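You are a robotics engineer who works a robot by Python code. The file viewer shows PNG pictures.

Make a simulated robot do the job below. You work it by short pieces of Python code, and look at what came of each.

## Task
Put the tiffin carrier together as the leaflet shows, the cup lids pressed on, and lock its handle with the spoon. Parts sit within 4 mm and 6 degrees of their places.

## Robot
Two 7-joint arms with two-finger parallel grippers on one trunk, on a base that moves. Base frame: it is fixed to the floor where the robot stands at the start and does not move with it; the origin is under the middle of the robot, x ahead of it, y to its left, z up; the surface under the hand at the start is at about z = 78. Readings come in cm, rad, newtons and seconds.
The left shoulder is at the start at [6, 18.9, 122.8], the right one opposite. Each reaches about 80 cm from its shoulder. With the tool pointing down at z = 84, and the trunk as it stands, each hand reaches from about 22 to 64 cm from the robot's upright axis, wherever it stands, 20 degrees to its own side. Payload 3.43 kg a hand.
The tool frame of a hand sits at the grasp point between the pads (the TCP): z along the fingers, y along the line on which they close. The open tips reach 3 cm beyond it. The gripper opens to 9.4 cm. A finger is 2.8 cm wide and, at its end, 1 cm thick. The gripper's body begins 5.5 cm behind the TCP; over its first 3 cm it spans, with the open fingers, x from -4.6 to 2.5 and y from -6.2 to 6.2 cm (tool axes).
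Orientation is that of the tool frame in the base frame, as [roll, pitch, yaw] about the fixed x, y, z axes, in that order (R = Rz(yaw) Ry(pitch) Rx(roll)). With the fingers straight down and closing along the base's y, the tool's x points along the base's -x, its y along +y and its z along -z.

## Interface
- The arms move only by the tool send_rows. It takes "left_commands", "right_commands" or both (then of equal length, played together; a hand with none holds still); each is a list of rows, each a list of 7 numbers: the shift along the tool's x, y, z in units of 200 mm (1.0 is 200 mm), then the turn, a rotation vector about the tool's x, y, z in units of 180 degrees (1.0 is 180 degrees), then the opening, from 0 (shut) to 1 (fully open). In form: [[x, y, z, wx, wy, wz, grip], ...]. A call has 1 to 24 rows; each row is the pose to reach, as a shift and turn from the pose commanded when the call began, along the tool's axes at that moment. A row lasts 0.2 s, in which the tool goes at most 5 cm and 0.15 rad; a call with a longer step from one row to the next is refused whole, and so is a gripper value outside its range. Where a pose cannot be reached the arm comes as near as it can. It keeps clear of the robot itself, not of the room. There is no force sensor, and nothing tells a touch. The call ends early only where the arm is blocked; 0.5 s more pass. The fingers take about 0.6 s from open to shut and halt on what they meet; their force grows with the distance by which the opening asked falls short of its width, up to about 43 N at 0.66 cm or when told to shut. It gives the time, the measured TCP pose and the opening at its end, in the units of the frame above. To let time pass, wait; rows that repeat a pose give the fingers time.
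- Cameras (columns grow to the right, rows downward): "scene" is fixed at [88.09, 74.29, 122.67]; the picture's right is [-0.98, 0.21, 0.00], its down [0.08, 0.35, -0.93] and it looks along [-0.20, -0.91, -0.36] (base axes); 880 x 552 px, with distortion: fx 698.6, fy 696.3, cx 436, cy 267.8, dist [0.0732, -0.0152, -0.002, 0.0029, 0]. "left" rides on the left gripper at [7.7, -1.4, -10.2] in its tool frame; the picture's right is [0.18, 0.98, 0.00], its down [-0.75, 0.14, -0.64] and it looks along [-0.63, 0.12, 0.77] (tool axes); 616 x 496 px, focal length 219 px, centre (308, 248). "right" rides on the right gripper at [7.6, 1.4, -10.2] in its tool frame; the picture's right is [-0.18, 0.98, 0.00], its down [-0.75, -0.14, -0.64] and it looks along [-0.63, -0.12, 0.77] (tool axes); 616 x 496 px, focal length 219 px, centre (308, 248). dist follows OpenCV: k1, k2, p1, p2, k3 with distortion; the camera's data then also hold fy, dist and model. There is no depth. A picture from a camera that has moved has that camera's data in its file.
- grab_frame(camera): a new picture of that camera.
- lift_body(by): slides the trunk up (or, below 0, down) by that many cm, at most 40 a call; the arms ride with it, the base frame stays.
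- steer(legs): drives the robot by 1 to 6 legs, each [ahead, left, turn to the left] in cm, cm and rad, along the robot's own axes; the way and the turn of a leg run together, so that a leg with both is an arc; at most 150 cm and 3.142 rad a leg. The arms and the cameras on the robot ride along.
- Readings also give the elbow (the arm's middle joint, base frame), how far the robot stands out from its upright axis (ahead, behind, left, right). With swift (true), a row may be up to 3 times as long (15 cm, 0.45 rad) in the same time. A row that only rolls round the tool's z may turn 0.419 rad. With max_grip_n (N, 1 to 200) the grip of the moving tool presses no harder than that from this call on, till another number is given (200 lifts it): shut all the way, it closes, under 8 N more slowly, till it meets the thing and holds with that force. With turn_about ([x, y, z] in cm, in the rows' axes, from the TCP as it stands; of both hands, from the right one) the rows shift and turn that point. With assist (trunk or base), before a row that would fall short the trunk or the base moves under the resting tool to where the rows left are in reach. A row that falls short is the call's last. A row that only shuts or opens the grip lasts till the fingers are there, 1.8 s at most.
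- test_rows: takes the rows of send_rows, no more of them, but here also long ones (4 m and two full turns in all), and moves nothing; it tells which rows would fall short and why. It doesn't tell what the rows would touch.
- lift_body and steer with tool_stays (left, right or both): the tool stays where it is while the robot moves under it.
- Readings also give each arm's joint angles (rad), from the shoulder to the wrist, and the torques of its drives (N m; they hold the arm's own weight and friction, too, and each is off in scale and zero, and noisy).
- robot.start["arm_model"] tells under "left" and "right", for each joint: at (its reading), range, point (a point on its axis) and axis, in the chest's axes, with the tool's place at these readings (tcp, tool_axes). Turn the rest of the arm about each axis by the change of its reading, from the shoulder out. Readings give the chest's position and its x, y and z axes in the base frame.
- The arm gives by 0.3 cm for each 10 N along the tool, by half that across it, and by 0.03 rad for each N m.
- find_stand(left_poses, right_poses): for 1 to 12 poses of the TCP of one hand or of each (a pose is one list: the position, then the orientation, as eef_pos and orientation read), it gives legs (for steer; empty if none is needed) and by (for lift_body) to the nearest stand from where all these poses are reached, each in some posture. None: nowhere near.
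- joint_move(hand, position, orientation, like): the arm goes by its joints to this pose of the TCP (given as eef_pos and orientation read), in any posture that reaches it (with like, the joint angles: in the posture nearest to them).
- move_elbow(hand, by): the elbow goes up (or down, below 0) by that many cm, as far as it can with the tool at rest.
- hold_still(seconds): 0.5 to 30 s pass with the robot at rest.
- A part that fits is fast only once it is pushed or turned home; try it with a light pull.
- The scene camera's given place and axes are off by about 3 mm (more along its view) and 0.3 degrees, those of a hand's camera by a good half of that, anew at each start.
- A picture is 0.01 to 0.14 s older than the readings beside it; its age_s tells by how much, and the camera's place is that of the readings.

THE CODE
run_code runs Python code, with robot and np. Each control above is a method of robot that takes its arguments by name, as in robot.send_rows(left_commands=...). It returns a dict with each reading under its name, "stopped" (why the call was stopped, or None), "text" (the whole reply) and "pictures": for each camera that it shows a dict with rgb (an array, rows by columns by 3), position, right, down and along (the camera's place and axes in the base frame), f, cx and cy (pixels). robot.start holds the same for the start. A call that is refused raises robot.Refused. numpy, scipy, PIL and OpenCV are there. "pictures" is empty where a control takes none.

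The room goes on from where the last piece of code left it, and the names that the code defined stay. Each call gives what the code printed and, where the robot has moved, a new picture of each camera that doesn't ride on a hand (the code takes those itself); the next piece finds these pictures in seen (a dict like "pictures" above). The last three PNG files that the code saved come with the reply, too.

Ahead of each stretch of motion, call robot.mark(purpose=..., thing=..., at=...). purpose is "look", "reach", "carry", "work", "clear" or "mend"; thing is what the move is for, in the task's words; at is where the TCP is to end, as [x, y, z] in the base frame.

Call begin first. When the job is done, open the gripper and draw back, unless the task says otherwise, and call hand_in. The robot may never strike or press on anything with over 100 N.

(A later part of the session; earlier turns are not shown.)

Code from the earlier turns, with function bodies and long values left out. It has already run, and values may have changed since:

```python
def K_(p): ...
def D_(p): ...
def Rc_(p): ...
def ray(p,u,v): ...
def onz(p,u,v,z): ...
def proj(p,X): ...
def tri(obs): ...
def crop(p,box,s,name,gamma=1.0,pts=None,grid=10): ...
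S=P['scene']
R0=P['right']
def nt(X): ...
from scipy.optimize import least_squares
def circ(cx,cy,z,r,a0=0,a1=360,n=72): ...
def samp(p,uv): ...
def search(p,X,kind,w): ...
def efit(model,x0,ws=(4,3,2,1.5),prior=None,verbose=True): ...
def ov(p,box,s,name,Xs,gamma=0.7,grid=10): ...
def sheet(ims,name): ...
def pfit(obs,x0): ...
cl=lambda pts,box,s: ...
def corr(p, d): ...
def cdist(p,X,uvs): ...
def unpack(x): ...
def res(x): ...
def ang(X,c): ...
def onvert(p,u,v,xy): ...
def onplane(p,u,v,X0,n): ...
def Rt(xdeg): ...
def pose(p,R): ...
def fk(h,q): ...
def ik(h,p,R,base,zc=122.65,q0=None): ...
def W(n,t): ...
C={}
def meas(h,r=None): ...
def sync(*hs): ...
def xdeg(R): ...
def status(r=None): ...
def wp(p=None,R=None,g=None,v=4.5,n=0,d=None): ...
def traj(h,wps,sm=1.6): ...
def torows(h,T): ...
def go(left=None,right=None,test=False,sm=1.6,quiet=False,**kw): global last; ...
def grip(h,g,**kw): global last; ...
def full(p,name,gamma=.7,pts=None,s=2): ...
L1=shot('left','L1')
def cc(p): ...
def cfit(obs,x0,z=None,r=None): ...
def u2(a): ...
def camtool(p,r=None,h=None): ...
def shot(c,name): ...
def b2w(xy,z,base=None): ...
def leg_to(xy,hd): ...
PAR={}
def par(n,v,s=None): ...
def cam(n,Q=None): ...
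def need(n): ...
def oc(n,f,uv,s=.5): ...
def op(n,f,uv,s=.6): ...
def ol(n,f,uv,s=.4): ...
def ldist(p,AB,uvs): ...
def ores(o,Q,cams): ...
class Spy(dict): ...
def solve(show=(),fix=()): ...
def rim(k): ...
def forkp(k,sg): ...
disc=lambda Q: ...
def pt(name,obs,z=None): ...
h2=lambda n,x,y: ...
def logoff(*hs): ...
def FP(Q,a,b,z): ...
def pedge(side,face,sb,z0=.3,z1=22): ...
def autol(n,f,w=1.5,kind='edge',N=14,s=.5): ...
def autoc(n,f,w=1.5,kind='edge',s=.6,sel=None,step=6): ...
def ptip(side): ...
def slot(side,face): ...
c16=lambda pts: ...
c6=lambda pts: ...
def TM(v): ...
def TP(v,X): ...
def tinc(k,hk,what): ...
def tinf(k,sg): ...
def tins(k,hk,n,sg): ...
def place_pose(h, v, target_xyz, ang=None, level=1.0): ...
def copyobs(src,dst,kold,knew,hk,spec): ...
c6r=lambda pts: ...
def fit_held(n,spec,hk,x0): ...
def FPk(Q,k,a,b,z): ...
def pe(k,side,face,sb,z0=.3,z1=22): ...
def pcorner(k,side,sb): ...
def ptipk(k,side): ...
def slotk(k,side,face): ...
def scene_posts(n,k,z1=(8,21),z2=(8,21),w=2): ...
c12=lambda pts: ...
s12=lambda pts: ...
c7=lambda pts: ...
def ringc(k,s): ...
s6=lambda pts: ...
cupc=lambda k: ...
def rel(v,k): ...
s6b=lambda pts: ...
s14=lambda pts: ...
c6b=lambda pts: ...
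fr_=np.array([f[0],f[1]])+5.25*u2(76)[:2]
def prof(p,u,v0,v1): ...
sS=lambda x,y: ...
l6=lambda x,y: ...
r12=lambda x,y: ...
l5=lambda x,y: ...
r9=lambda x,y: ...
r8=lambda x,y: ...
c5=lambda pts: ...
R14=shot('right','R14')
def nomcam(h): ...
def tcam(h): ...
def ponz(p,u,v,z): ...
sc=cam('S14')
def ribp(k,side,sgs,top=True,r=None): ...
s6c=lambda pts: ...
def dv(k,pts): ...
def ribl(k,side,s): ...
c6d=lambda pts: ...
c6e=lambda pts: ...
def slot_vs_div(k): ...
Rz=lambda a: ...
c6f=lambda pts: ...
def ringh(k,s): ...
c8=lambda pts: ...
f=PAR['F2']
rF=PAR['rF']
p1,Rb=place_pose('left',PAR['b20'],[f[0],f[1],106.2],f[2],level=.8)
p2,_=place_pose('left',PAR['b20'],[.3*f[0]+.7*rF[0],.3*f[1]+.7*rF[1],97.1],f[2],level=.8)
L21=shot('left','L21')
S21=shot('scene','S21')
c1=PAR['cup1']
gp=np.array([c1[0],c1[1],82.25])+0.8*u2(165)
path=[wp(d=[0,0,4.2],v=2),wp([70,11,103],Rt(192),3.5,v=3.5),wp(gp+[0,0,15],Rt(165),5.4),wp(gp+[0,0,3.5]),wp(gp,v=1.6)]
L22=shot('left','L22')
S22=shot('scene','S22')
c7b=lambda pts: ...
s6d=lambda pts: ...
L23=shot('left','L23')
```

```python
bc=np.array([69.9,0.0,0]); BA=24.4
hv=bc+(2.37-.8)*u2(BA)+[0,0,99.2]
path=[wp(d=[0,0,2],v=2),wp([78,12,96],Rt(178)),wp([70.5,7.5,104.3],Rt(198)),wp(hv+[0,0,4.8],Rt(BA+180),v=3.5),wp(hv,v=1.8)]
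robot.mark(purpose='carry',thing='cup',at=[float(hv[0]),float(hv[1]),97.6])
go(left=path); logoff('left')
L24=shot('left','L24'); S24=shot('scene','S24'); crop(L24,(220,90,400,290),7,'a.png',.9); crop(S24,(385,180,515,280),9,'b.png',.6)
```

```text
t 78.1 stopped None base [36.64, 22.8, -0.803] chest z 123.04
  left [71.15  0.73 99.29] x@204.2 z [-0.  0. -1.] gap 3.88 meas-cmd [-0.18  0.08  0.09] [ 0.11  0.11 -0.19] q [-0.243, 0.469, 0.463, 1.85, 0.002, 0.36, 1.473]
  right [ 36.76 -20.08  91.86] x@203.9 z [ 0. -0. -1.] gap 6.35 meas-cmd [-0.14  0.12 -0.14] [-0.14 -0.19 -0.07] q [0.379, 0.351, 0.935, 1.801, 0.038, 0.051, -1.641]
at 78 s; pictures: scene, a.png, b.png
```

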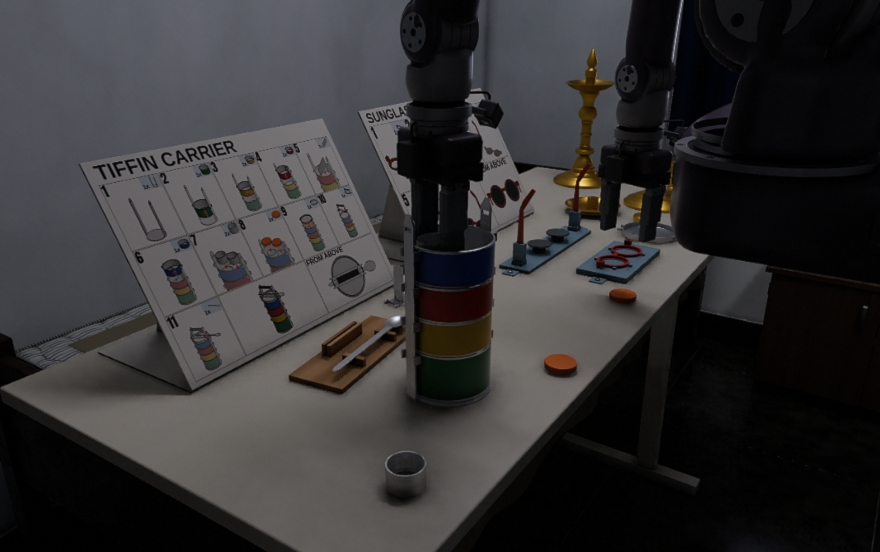

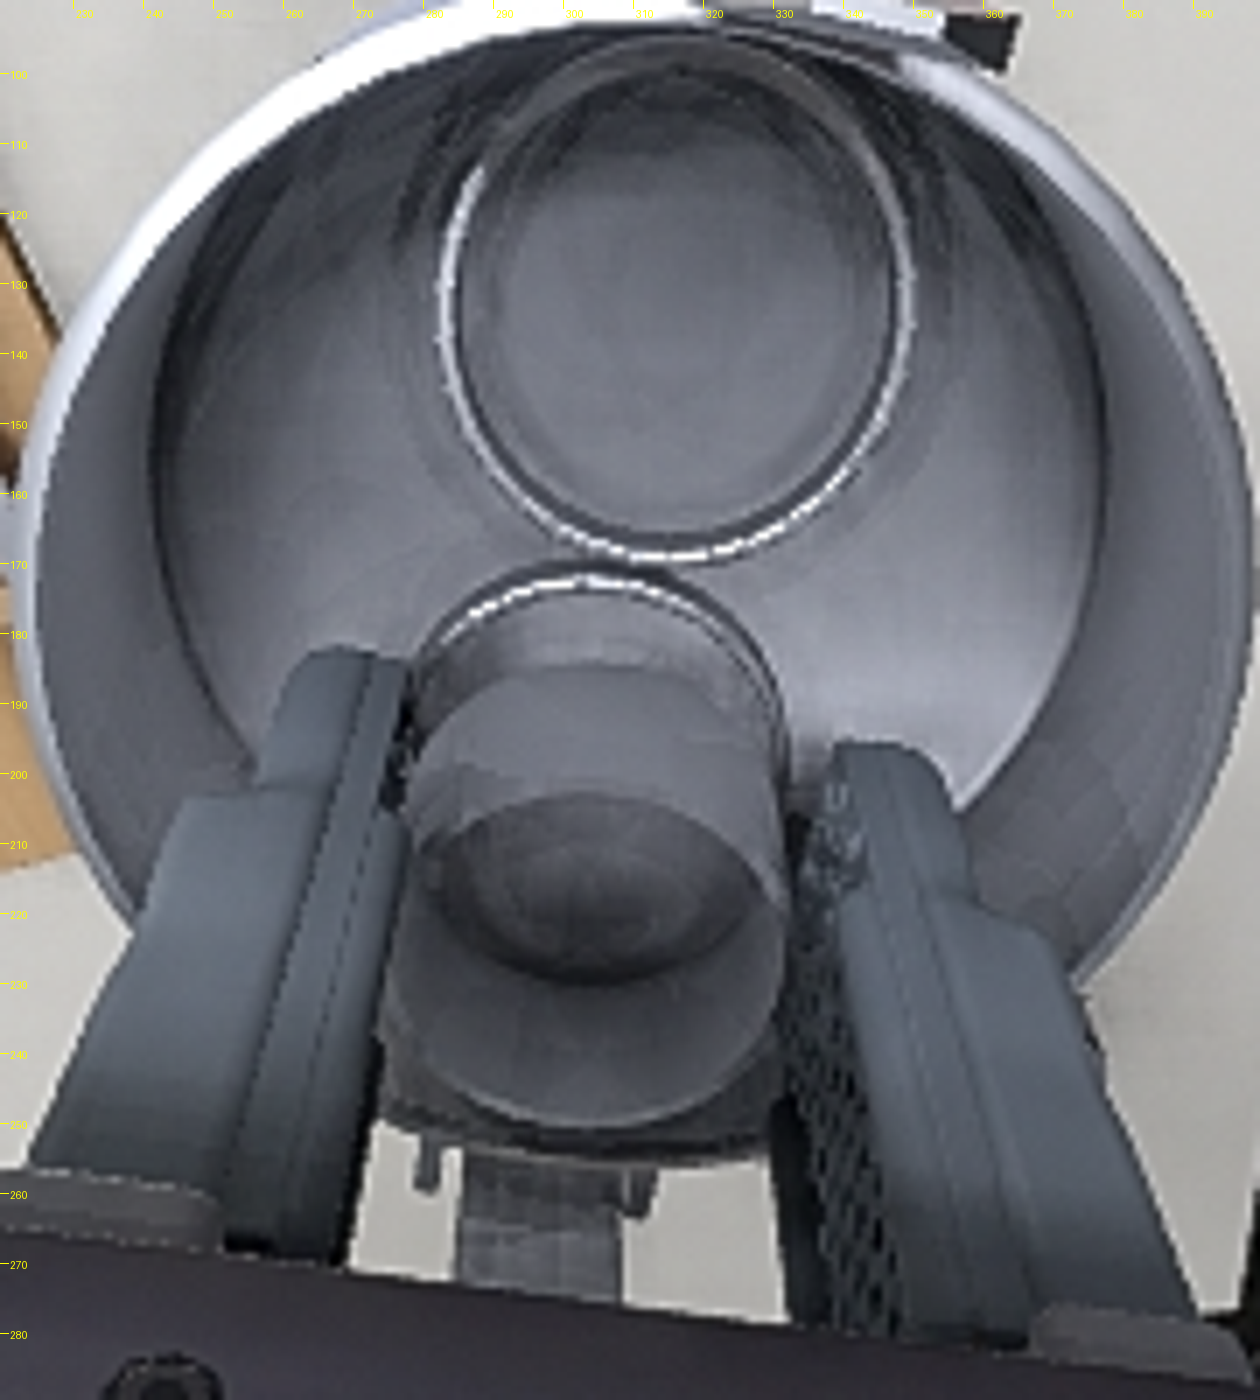

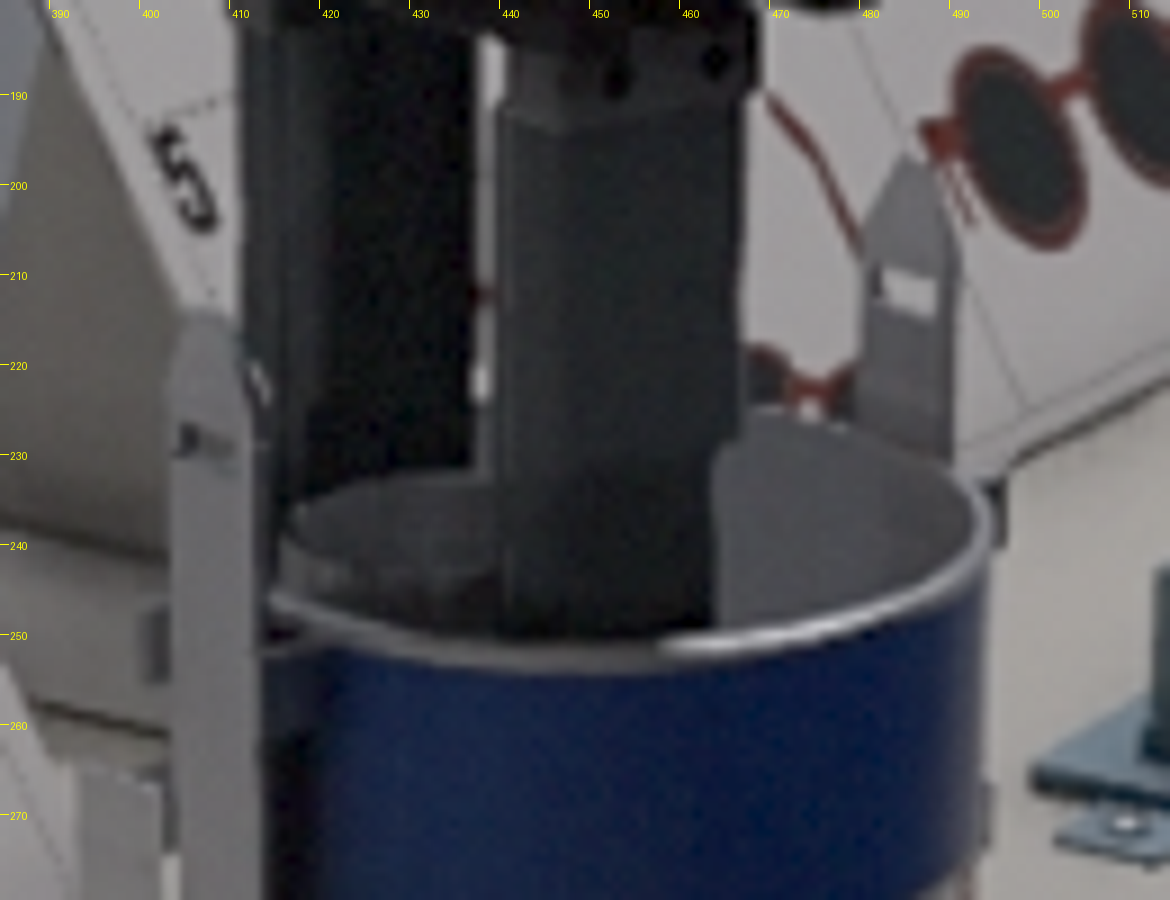

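```python
c7c=lambda pts:cl(pts,(220,90),7)
oc('L24',tinc('bF','h','rim'),c7c([(130,920),(50,760),(22,600),(45,420),(130,230),(280,90),(420,25),(960,75),(1090,185),(1190,340),(1245,520),(1235,710),(1170,870),(1090,975)]),.7)
oc('L24',ringh('bF',1),c7c([(475,175),(446,300),(470,420),(550,515),(660,556),(780,527),(870,440),(906,310),(880,180),(800,75),(700,40),(570,70)]),.5)
oc('L24',ringh('bF',-1),c7c([(455,628),(510,595),(590,580),(670,595),(740,645),(772,705)]),.5)
op('L24',tinf('bF',[(-1,1),(-1,-1)]),c7c([(427,1190),(636,1216)]),.8)
def cuph(k,top=True): return lambda Q:circ(Q[k][0],Q[k][1],Q[k][2]-(0 if top else Q['cup'][1]),Q['cup'][0]+(0 if top else .08),n=240)
cupA=[c7b([(590,644),(690,668),(762,722),(780,830),(755,897),(690,957),(590,984),(480,955),(402,880),(425,718),(500,665)]),c7b([(420,612),(490,545),(592,518),(690,548),(755,615)])]
par('c24',[72,1,97.4]); oc('L24',cuph('c24'),cupA[0],.5); oc('L24',cuph('c24',False),cupA[1],.6)
oc('S24',cuph('c24'),cl([(285,545),(310,505),(400,476),(470,470),(310,565),(380,577)],(385,180),9),.6)
solve(show=['dleft','bF','ring','c24']); print(rel(PAR['bF'],'F2'))
def seat(s): return TP(PAR['bF'],[[s*PAR['ring'][0],0,0]])[0]
d=seat(-1)-PAR['c24']; print(d,'floor',PAR['bF'][2]-PAR['h'][0]+PAR['fl'][0],'cup bottom',PAR['c24'][2]-PAR['cup'][1])
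```

```text
dleft [ 0.18  0.27  0.13 -0.11 -0.01 -0.06] +- [0.04 0.09 0.1  0.07 0.07 0.08]
bF [ 69.82  -0.13  97.21   0.05   0.15 204.46] +- [0.05 0.09 0.14 0.19 0.22 0.29]
ring [2.36 2.2  0.91] +- [0.01 0.01 0.04]
c24 [72.02  0.88 97.49] +- [0.06 0.09 0.14]
  bad 98 R8 c [ 2.2 -0.2 -1.1 -0.8 -0.5  0.9  1.1  0.2 -0.2  0.1  0.3  0.3  2.7]
  bad 123 R12 c [-3.3 -0.   0.7  0.4 -0.2  0.3  0.6  0.7]
  bad 219 L20 p [0.5 1.6 0.7 2.6]
along -0.24 across -0.04 z 97.21 tilt 0.0 0.2 ang 0.1
[-0.05 -0.04 -0.28] floor 93.16881385890086 cup bottom 94.9651494064148
at 78 s; pictures: none, as the robot has not moved
```

```python
go(left=[wp(d=[-.05,-.04,-1.75],v=.7)],sm=1); logoff('left')
L25=shot('left','L25'); crop(L25,(220,90,400,290),6,'a.png',.9)
```

```text
t 79.3 stopped None base [36.64, 22.8, -0.803] chest z 123.04
  left [71.26  0.55 97.46] x@204.3 z [-0.  0. -1.] gap 3.88 meas-cmd [-0.02 -0.06  0.01] [ 0.01  0.07 -0.07] q [-0.248, 0.517, 0.482, 1.824, 0.0, 0.319, 1.48]
  right [ 36.77 -20.07  91.86] x@203.9 z [ 0. -0. -1.] gap 6.35 meas-cmd [-0.13  0.13 -0.14] [-0.14 -0.19 -0.07] q [0.379, 0.351, 0.935, 1.801, 0.038, 0.051, -1.641]
at 79 s; pictures: scene, a.png
```

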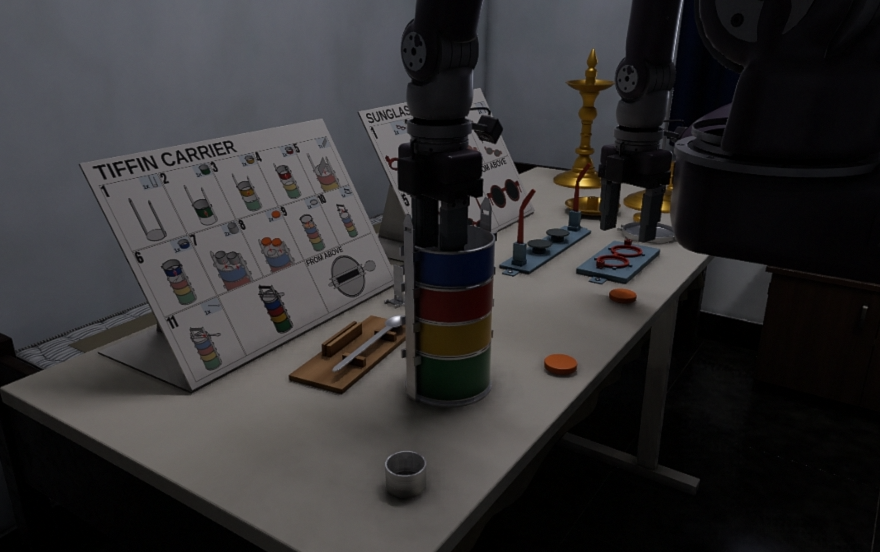

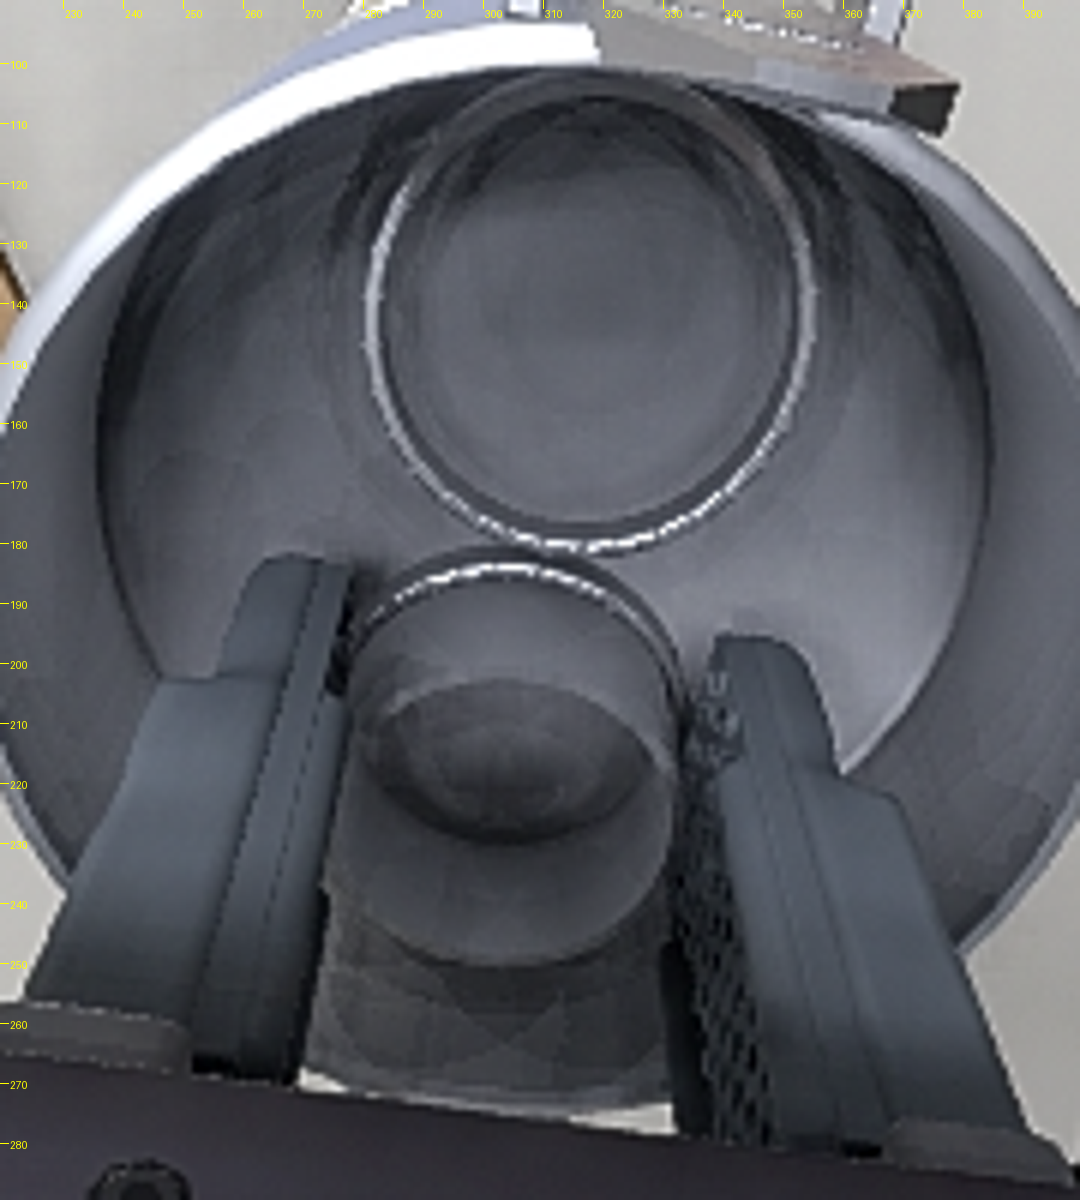

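```python
robot.mark(purpose='clear',thing='cup',at=[71,3,102.5])
grip('left',4.55)
c2=PAR['cup2']; gp=np.array([c2[0],c2[1],82.25])-0.8*u2(204.4)
path=[wp(d=[0,0,3],v=1.6),wp(d=[0,0,2.2],v=3),wp([70.5,10,102.5],g=5.4),wp(gp+[0,0,11]),wp(gp+[0,0,3.5]),wp(gp,v=1.6)]
robot.mark(purpose='reach',thing='cup',at=gp.tolist())
go(left=path); logoff('left')
grip('left',0)
L26=shot('left','L26'); crop(L26,(220,110,400,290),7,'a.png',1)
```

```text
left gap 4.58 None
t 83.1 stopped None base [36.64, 22.81, -0.803] chest z 120.54
  left [79.58 18.54 82.29] x@204.2 z [ 0.  0. -1.] gap 5.39 meas-cmd [0.19 0.16 0.04] [ 0.05 -0.04 -0.19] q [0.36, 0.607, 0.977, 1.555, -0.056, -0.002, 0.929]
  right [ 36.78 -19.99  91.76] x@203.9 z [ 0. -0. -1.] gap 6.35 meas-cmd [-0.12  0.21 -0.24] [-0.14 -0.19 -0.07] q [0.379, 0.393, 0.716, 1.983, 0.04, 0.045, -1.642]
left gap 3.81 None
at 84 s; pictures: scene, a.png
```

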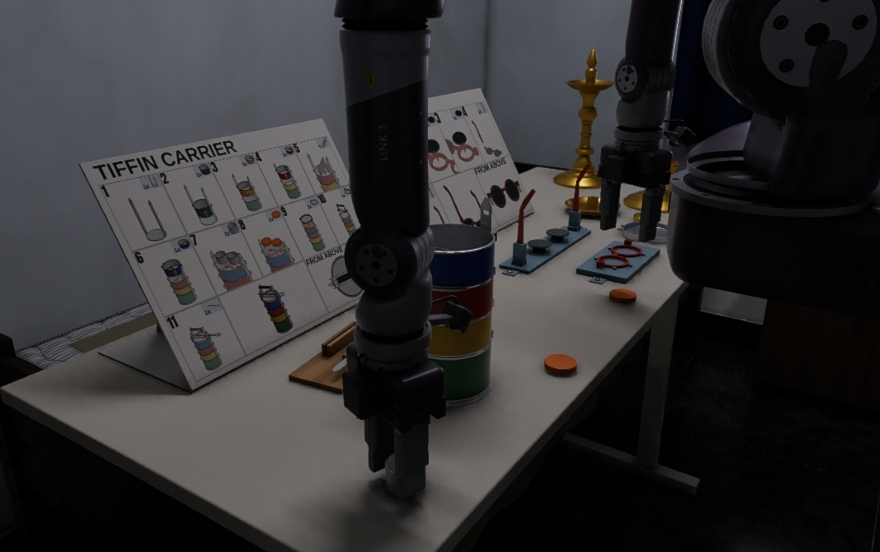

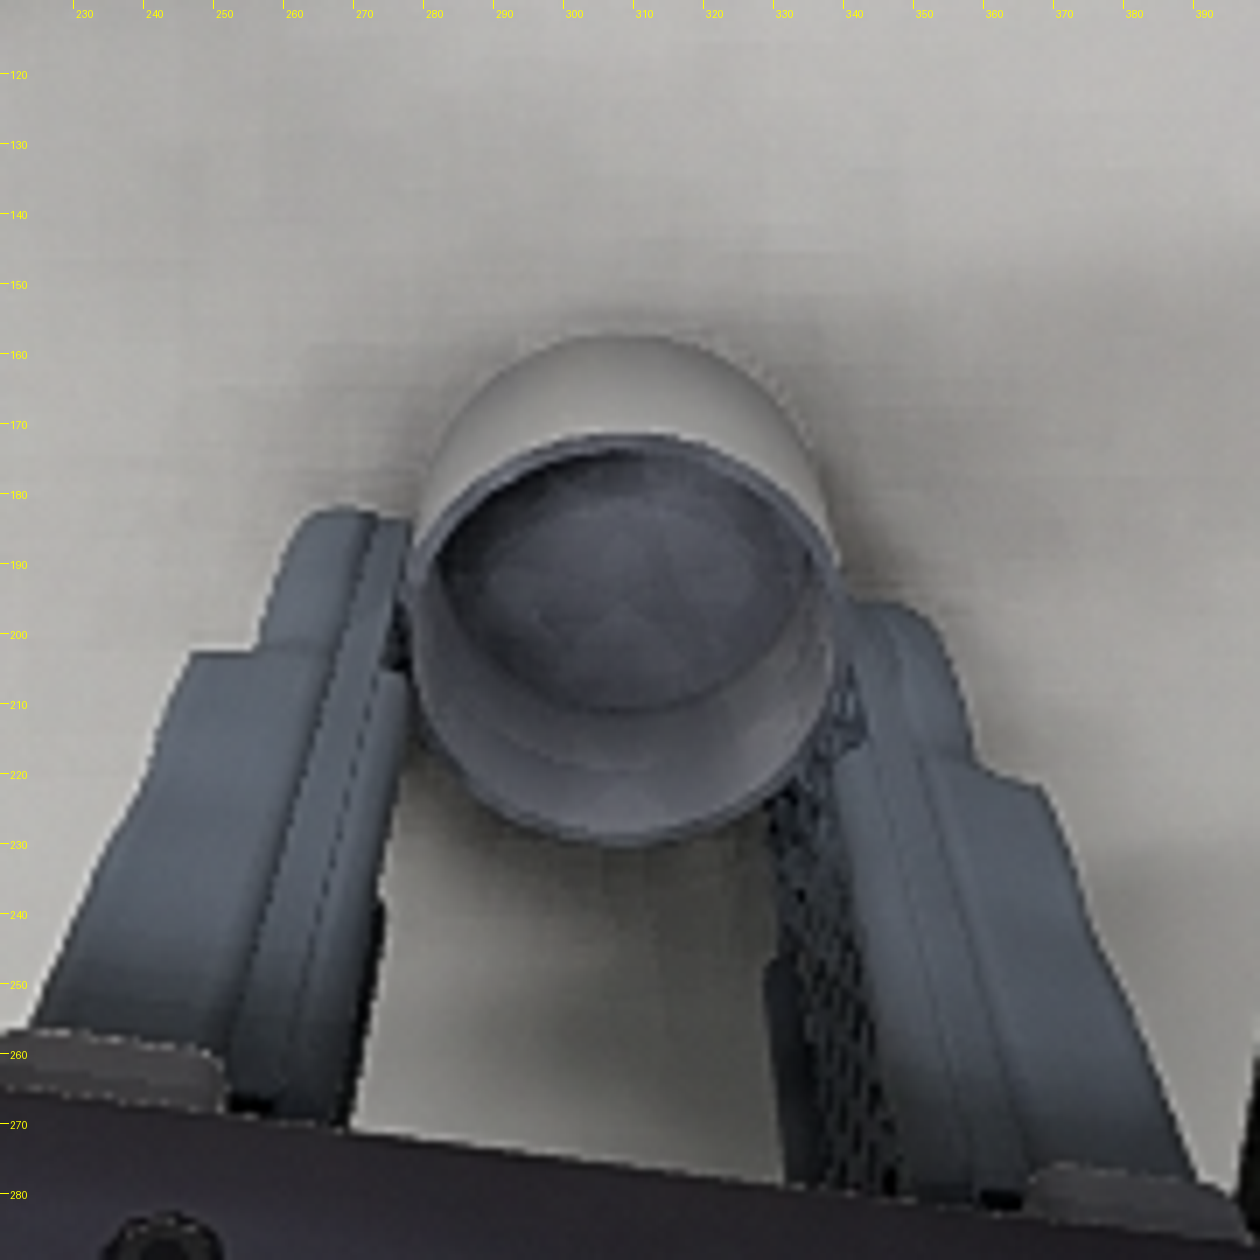

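```python
cupB=[c7b([(620,441),(730,470),(810,545),(840,640),(810,745),(730,812),(620,839),(510,812),(435,735),(410,630),(440,535),(520,468)]),c7b([(440,465),(510,372),(620,335),(730,365),(800,445)])]
tl=tcam('left')
def cuptool(spec):
    def res(v): return np.r_[cdist(tl,circ(v[0],v[1],v[2],PAR['cup'][0],n=360),spec[0]),cdist(tl,circ(v[0],v[1],v[2]+PAR['cup'][1],PAR['cup'][0]+.08,n=360),spec[1])]
    return least_squares(res,[0,0,2]).x
ta,tb=cuptool(cupA),cuptool(cupB); print(ta,tb)
i=[crop(S,(538,348,584,382),14,'a.png',.7,grid=5),crop(S,(602,282,644,310),14,'a.png',.7,grid=5)]; sheet(i,'a.png')
i=[crop(R14,(286,128,342,188),10,'b.png',.7,grid=5),crop(L1,(198,70,246,120),10,'b.png',1,grid=5),crop(R0,(560,10,616,85),8,'b.png',.7,grid=5)]; sheet(i,'b.png')
```

```text
[-0.89  0.01  1.87] [0.91 0.05 1.91]
at 84 s; pictures: a.png, b.png
```

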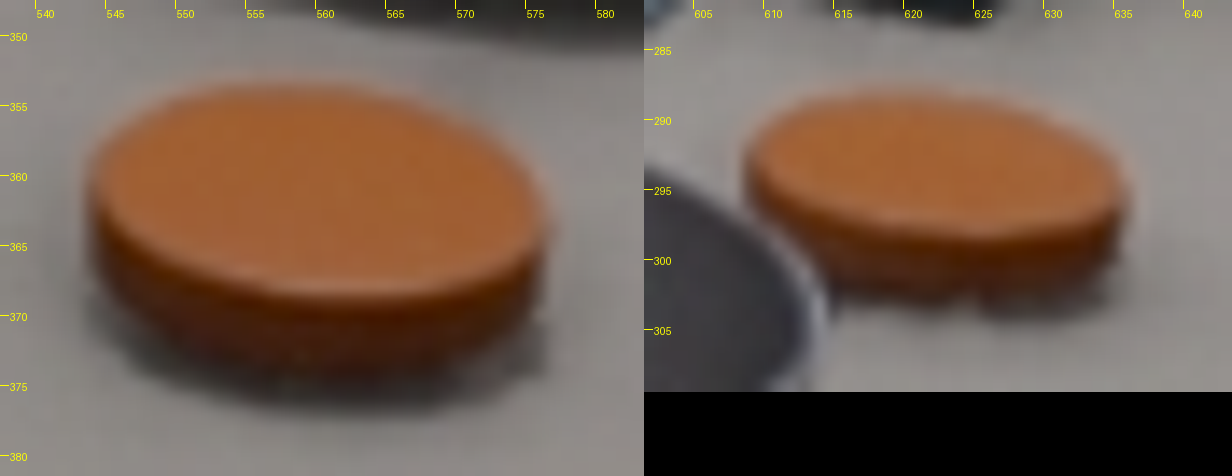

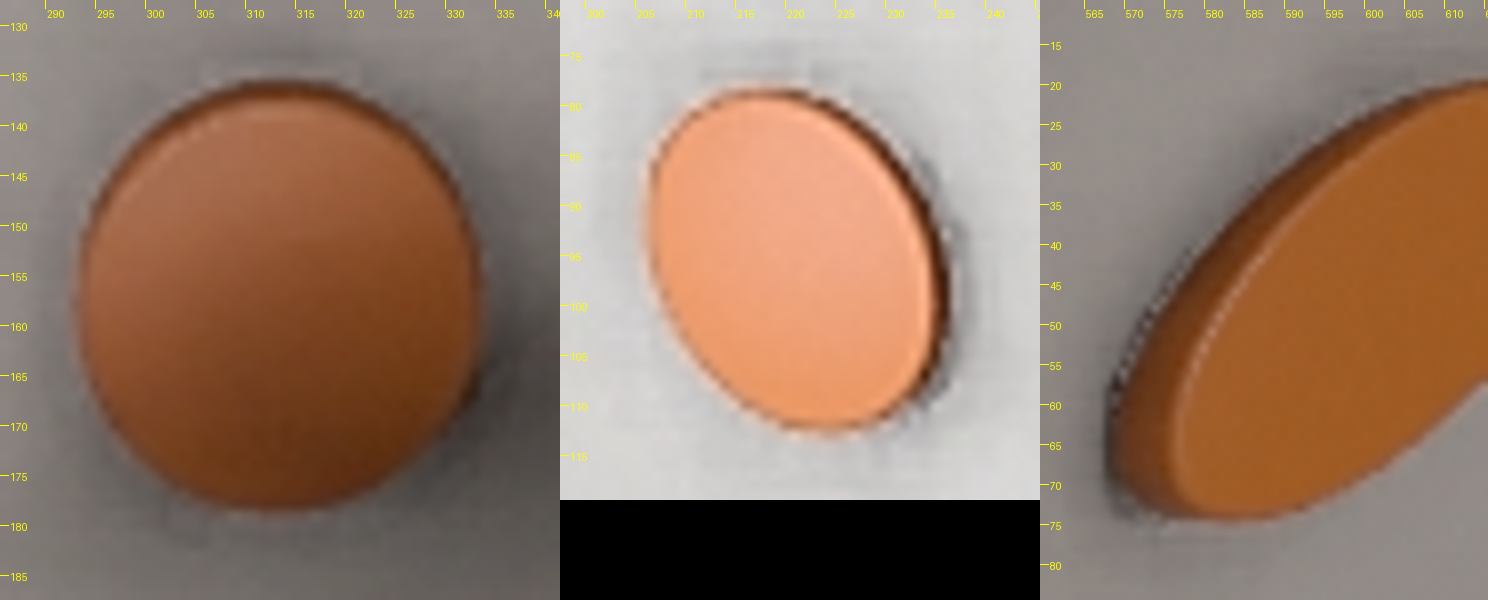

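```python
par('lid',[2.2,.9]);par('lid1',[54.9,-1]);par('lid2',[36.9,-20.1])
def lidc(k,top=True): return lambda Q:circ(*Q[k],Q['zt'][0]+(Q['lid'][1] if top else 0),Q['lid'][0],n=240)
oc('S',lidc('lid1'),cl([(88,185),(130,115),(280,78),(440,108),(547,205),(500,268),(350,298),(180,268)],(538,348),14),.4)
oc('S',lidc('lid1',0),cl([(150,322),(240,362),(350,378),(460,358)],(538,348),14),.5)
oc('S',lidc('lid2'),cl([(746-644,155),(800-644,104),(910-644,89),(1050-644,120),(1126-644,185),(1080-644,228),(970-644,240),(830-644,215)],(602,282),14),.4)
oc('R14',lidc('lid2'),cl([(280,97),(380,125),(455,205),(482,310),(450,425),(370,493),(275,513),(170,485),(98,400),(78,295),(115,185),(190,120)],(286,128),10),.4)
oc('R14',lidc('lid2',0),cl([(160,120),(220,90),(290,78),(360,98),(420,140)],(286,128),10),.5)
oc('L1',lidc('lid2'),cl([(x-560,y) for x,y in[(648,190),(690,115),(760,96),(850,135),(915,215),(936,310),(905,400),(825,435),(735,400),(665,300)]],(198,70),10),.5)
oc('R0',lidc('lid2'),cl([(x-1040,y) for x,y in[(1440,100),(1330,180),(1230,295),(1172,410),(1180,490),(1240,521),(1380,472),(1470,395)]],(560,10),8),.7)
oc('R0',lidc('lid2',0),cl([(x-1040,y) for x,y in[(1380,105),(1270,180),(1170,300),(1113,420)]],(560,10),8),.8)
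oc('L1',lidc('lid1'),cl([(737,705),(760,660),(825,634),(890,660),(915,712),(885,765),(825,785),(760,762)],(230,140),9),.5)
oc('L0',lidc('lid1'),cl([(1001,715),(1025,668),(1060,657),(1115,690),(1137,745),(1115,785),(1080,791),(1025,765)],(0,30),5.5),.6)
solve(show=['lid','lid1','lid2','zt'])
Rh=Rt(BA+180); s_=seat(1); hv=np.array([s_[0],s_[1],99.3])-(Rh@[tb[0],tb[1],0])
hv[:2]+=(C['left'][0]*0+np.array([0,0,0]))[:2]
print(hv, 'cup1 check', seat(-1)[:2]-(Rh@[ta[0],ta[1],0])[:2], 'was cmd',[71.28,.61])
path=[wp(d=[0,0,2],v=2),wp([76,15.5,96]),wp([67,7.5,104.3]),wp(hv+[0,0,4.8],Rh,v=3.5),wp(hv,v=1.8)]
robot.mark(purpose='carry',thing='cup',at=[float(hv[0]),float(hv[1]),97.6])
go(left=path); logoff('left')
L27=shot('left','L27'); S27=shot('scene','S27'); crop(L27,(220,110,400,290),7,'a.png',.8); crop(S27,(385,180,515,280),9,'b.png',.6)
```

```text
lid [2.07 0.99] +- [0.01 0.03]
lid1 [54.84 -0.67] +- [0.05 0.05]
lid2 [ 36.77 -19.49] +- [0.05 0.05]
zt [77.92] +- [0.14]
  bad 18 R0 c [ 0.5 -2.4 -3.2 -2.1 -0.5]
  bad 98 R8 c [ 2.3 -0.2 -1.1 -0.8 -0.5  0.9  1.1  0.2 -0.2  0.1  0.2  0.3  2.7]
  bad 123 R12 c [-3.3 -0.   0.7  0.4 -0.2  0.3  0.6  0.7]
  bad 219 L20 p [0.5 1.7 0.7 2.7]
[68.52 -0.78 99.3 ] cup1 check [71.16  0.46] was cmd [71.28, 0.61]
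t 87.4 stopped None base [36.64, 22.8, -0.803] chest z 120.36
  left [68.47 -0.86 99.29] x@204.2 z [-0.  0. -1.] gap 3.81 meas-cmd [-0.05 -0.08 -0.01] [ 0.11  0.11 -0.19] q [-0.333, 0.25, 0.716, 1.677, 0.0, 0.499, 1.566]
  right [ 36.72 -20.06  91.82] x@203.9 z [ 0. -0. -1.] gap 6.35 meas-cmd [-0.18  0.14 -0.18] [-0.14 -0.19 -0.07] q [0.379, 0.386, 0.714, 1.988, 0.04, 0.049, -1.642]
at 87 s; pictures: scene, a.png, b.png
```

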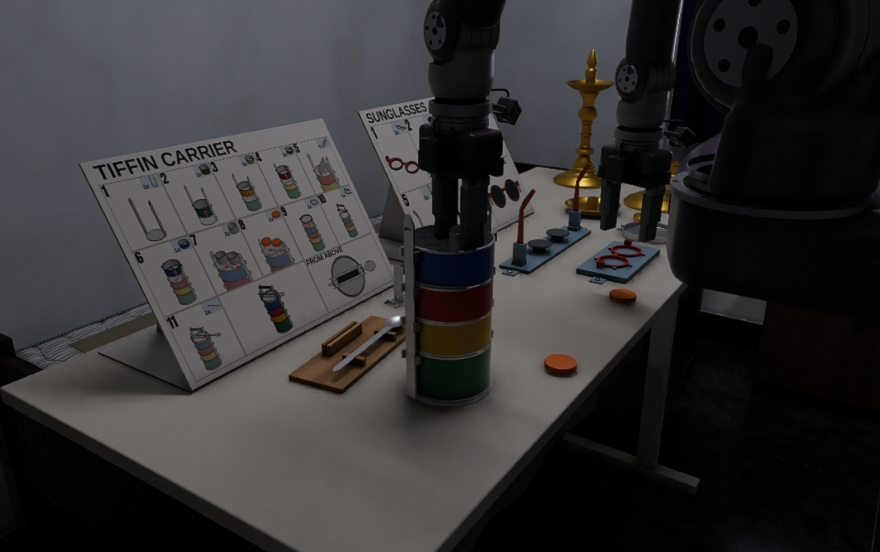

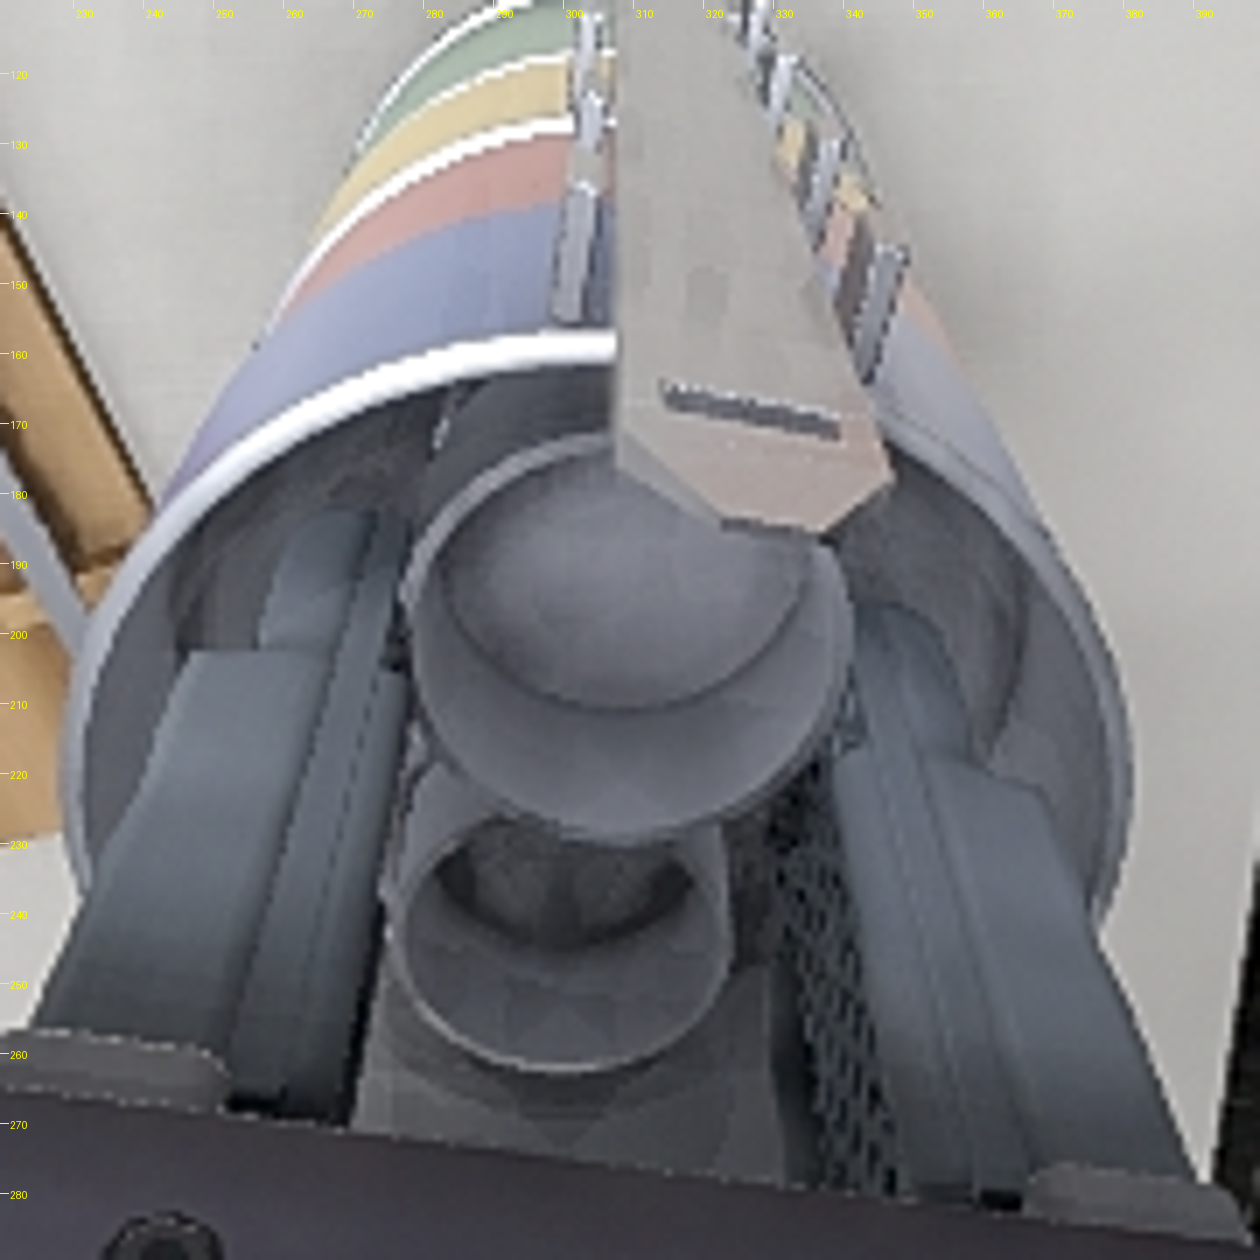

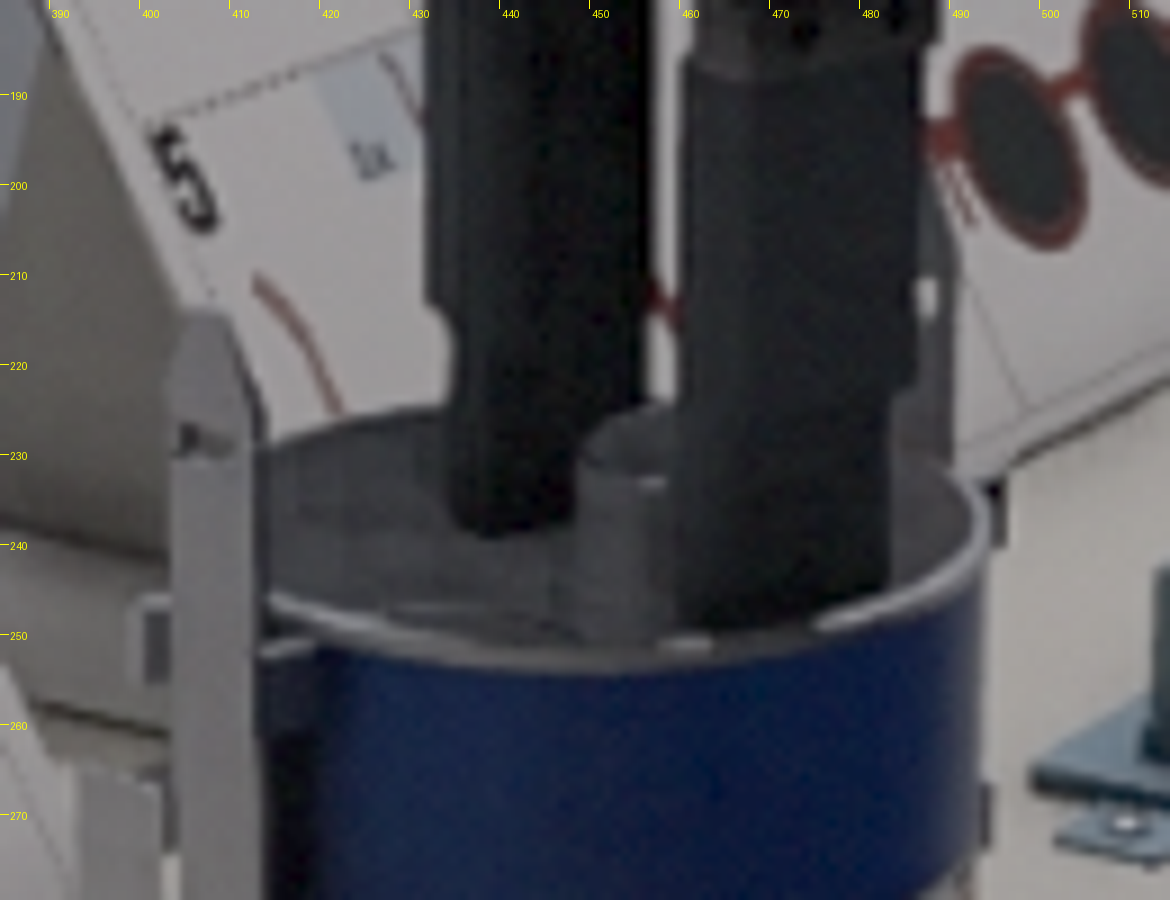

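```python
oc('L27',tinc('bF','h','rim'),c7b([(80,870),(70,750),(100,620),(180,500),(300,412),(450,360),(590,346),(920,452),(1010,520),(1085,620),(1120,740),(1110,890)]),.6)
op('L27',tinf('bF',[(1,1),(1,-1)]),c7b([(586,185),(893,249)]),.6)
op('L27',slotk('F2',-1,1),c7b([(663,410),(837,440),(840,419),(661,385)]),1.)
ol('L27',pe('F2',-1,1,-1),c7b([(617,50),(616,250),(616,420)]),.6); ol('L27',pe('F2',-1,1,1),c7b([(760,110),(830,300),(885,455)]),.7)
par('cA',[72,.85,95.7]); oc('L27',cuph('cA'),c7b([(480,820),(420,875),(400,945),(440,1020),(500,1057),(570,1067),(650,1045),(712,985),(728,915),(705,860)]),.5)
par('c27',[67.7,-1.1,97.4]); oc('L27',cuph('c27'),cupB[0],.5); oc('L27',cuph('c27',False),cupB[1],.6)
oc('S27',cuph('c27'),cl([(580,455),(610,420),(660,402),(610,474),(660,483)],(385,180),9),.6)
solve(show=['F2','bF','cA','c27']); print(rel(PAR['bF'],'F2'))
print('A',seat(-1)-PAR['cA']); d=seat(1)-PAR['c27']; print('B',d,'floor',PAR['bF'][2]-PAR['h'][0]+PAR['fl'][0],'cup bottom',PAR['c27'][2]-PAR['cup'][1])
```

```text
F2 [70.03  0.01 24.37] +- [0.04 0.04 0.17]
bF [ 69.83  -0.18  97.21   0.05   0.24 204.14] +- [0.04 0.04 0.13 0.19 0.22 0.22]
cA [71.7   0.64 95.85] +- [0.1  0.07 0.19]
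c27 [67.6  -1.42 97.56] +- [0.04 0.05 0.14]
  bad 18 R0 c [ 0.5 -2.4 -3.2 -2.1 -0.5]
  bad 98 R8 c [ 2.3 -0.2 -1.  -0.8 -0.4  1.   1.1  0.2 -0.2  0.1  0.2  0.2  2.7]
  bad 123 R12 c [-3.3 -0.   0.7  0.4 -0.2  0.3  0.6  0.7]
  bad 219 L20 p [0.5 1.9 0.6 2.7]
along -0.26 across -0.09 z 97.21 tilt 0.1 0.2 ang -0.2
A [0.29 0.14 1.35]
B [ 0.08  0.27 -0.33] floor 93.16857934847229 cup bottom 95.07280561492796
at 87 s; pictures: none, as the robot has not moved
```

```python
l2=PAR['lid2']; gl=np.array([l2[0],l2[1]-.1,81.25])+0.8*u2(204.3)
go(left=[wp(d=[.08,.25,-.3],n=1.5),wp(d=[0,0,-1.52],v=.6)],right=[wp(gl+[0,0,3],Rt(204.3),5.6,v=3.5),wp(gl,v=1.4)],sm=1); logoff('left','right')
L28=shot('left','L28'); R28=shot('right','R28'); S28=shot('scene','S28'); crop(L28,(220,110,400,290),6,'a.png',.8); crop(R28,(230,140,390,280),8,'b.png',.7); crop(S28,(590,255,660,315),12,'c.png',.6)
```

```text
t 89.2 stopped None base [36.64, 22.81, -0.803] chest z 120.68
  left [68.55 -0.67 97.47] x@204.3 z [-0.  0. -1.] gap 3.81 meas-cmd [-0.05 -0.14 -0.01] [ 0.01  0.07 -0.07] q [-0.328, 0.295, 0.737, 1.667, 0.0, 0.442, 1.562]
  right [ 36.04 -19.79  81.06] x@204.2 z [ 0.  0. -1.] gap 5.67 meas-cmd [-0.    0.13 -0.19] [ 0.13 -0.2  -0.14] q [0.401, 0.791, 0.747, 1.768, -0.009, -0.166, -1.621]
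at 89 s; pictures: scene, a.png, b.png, c.png
```

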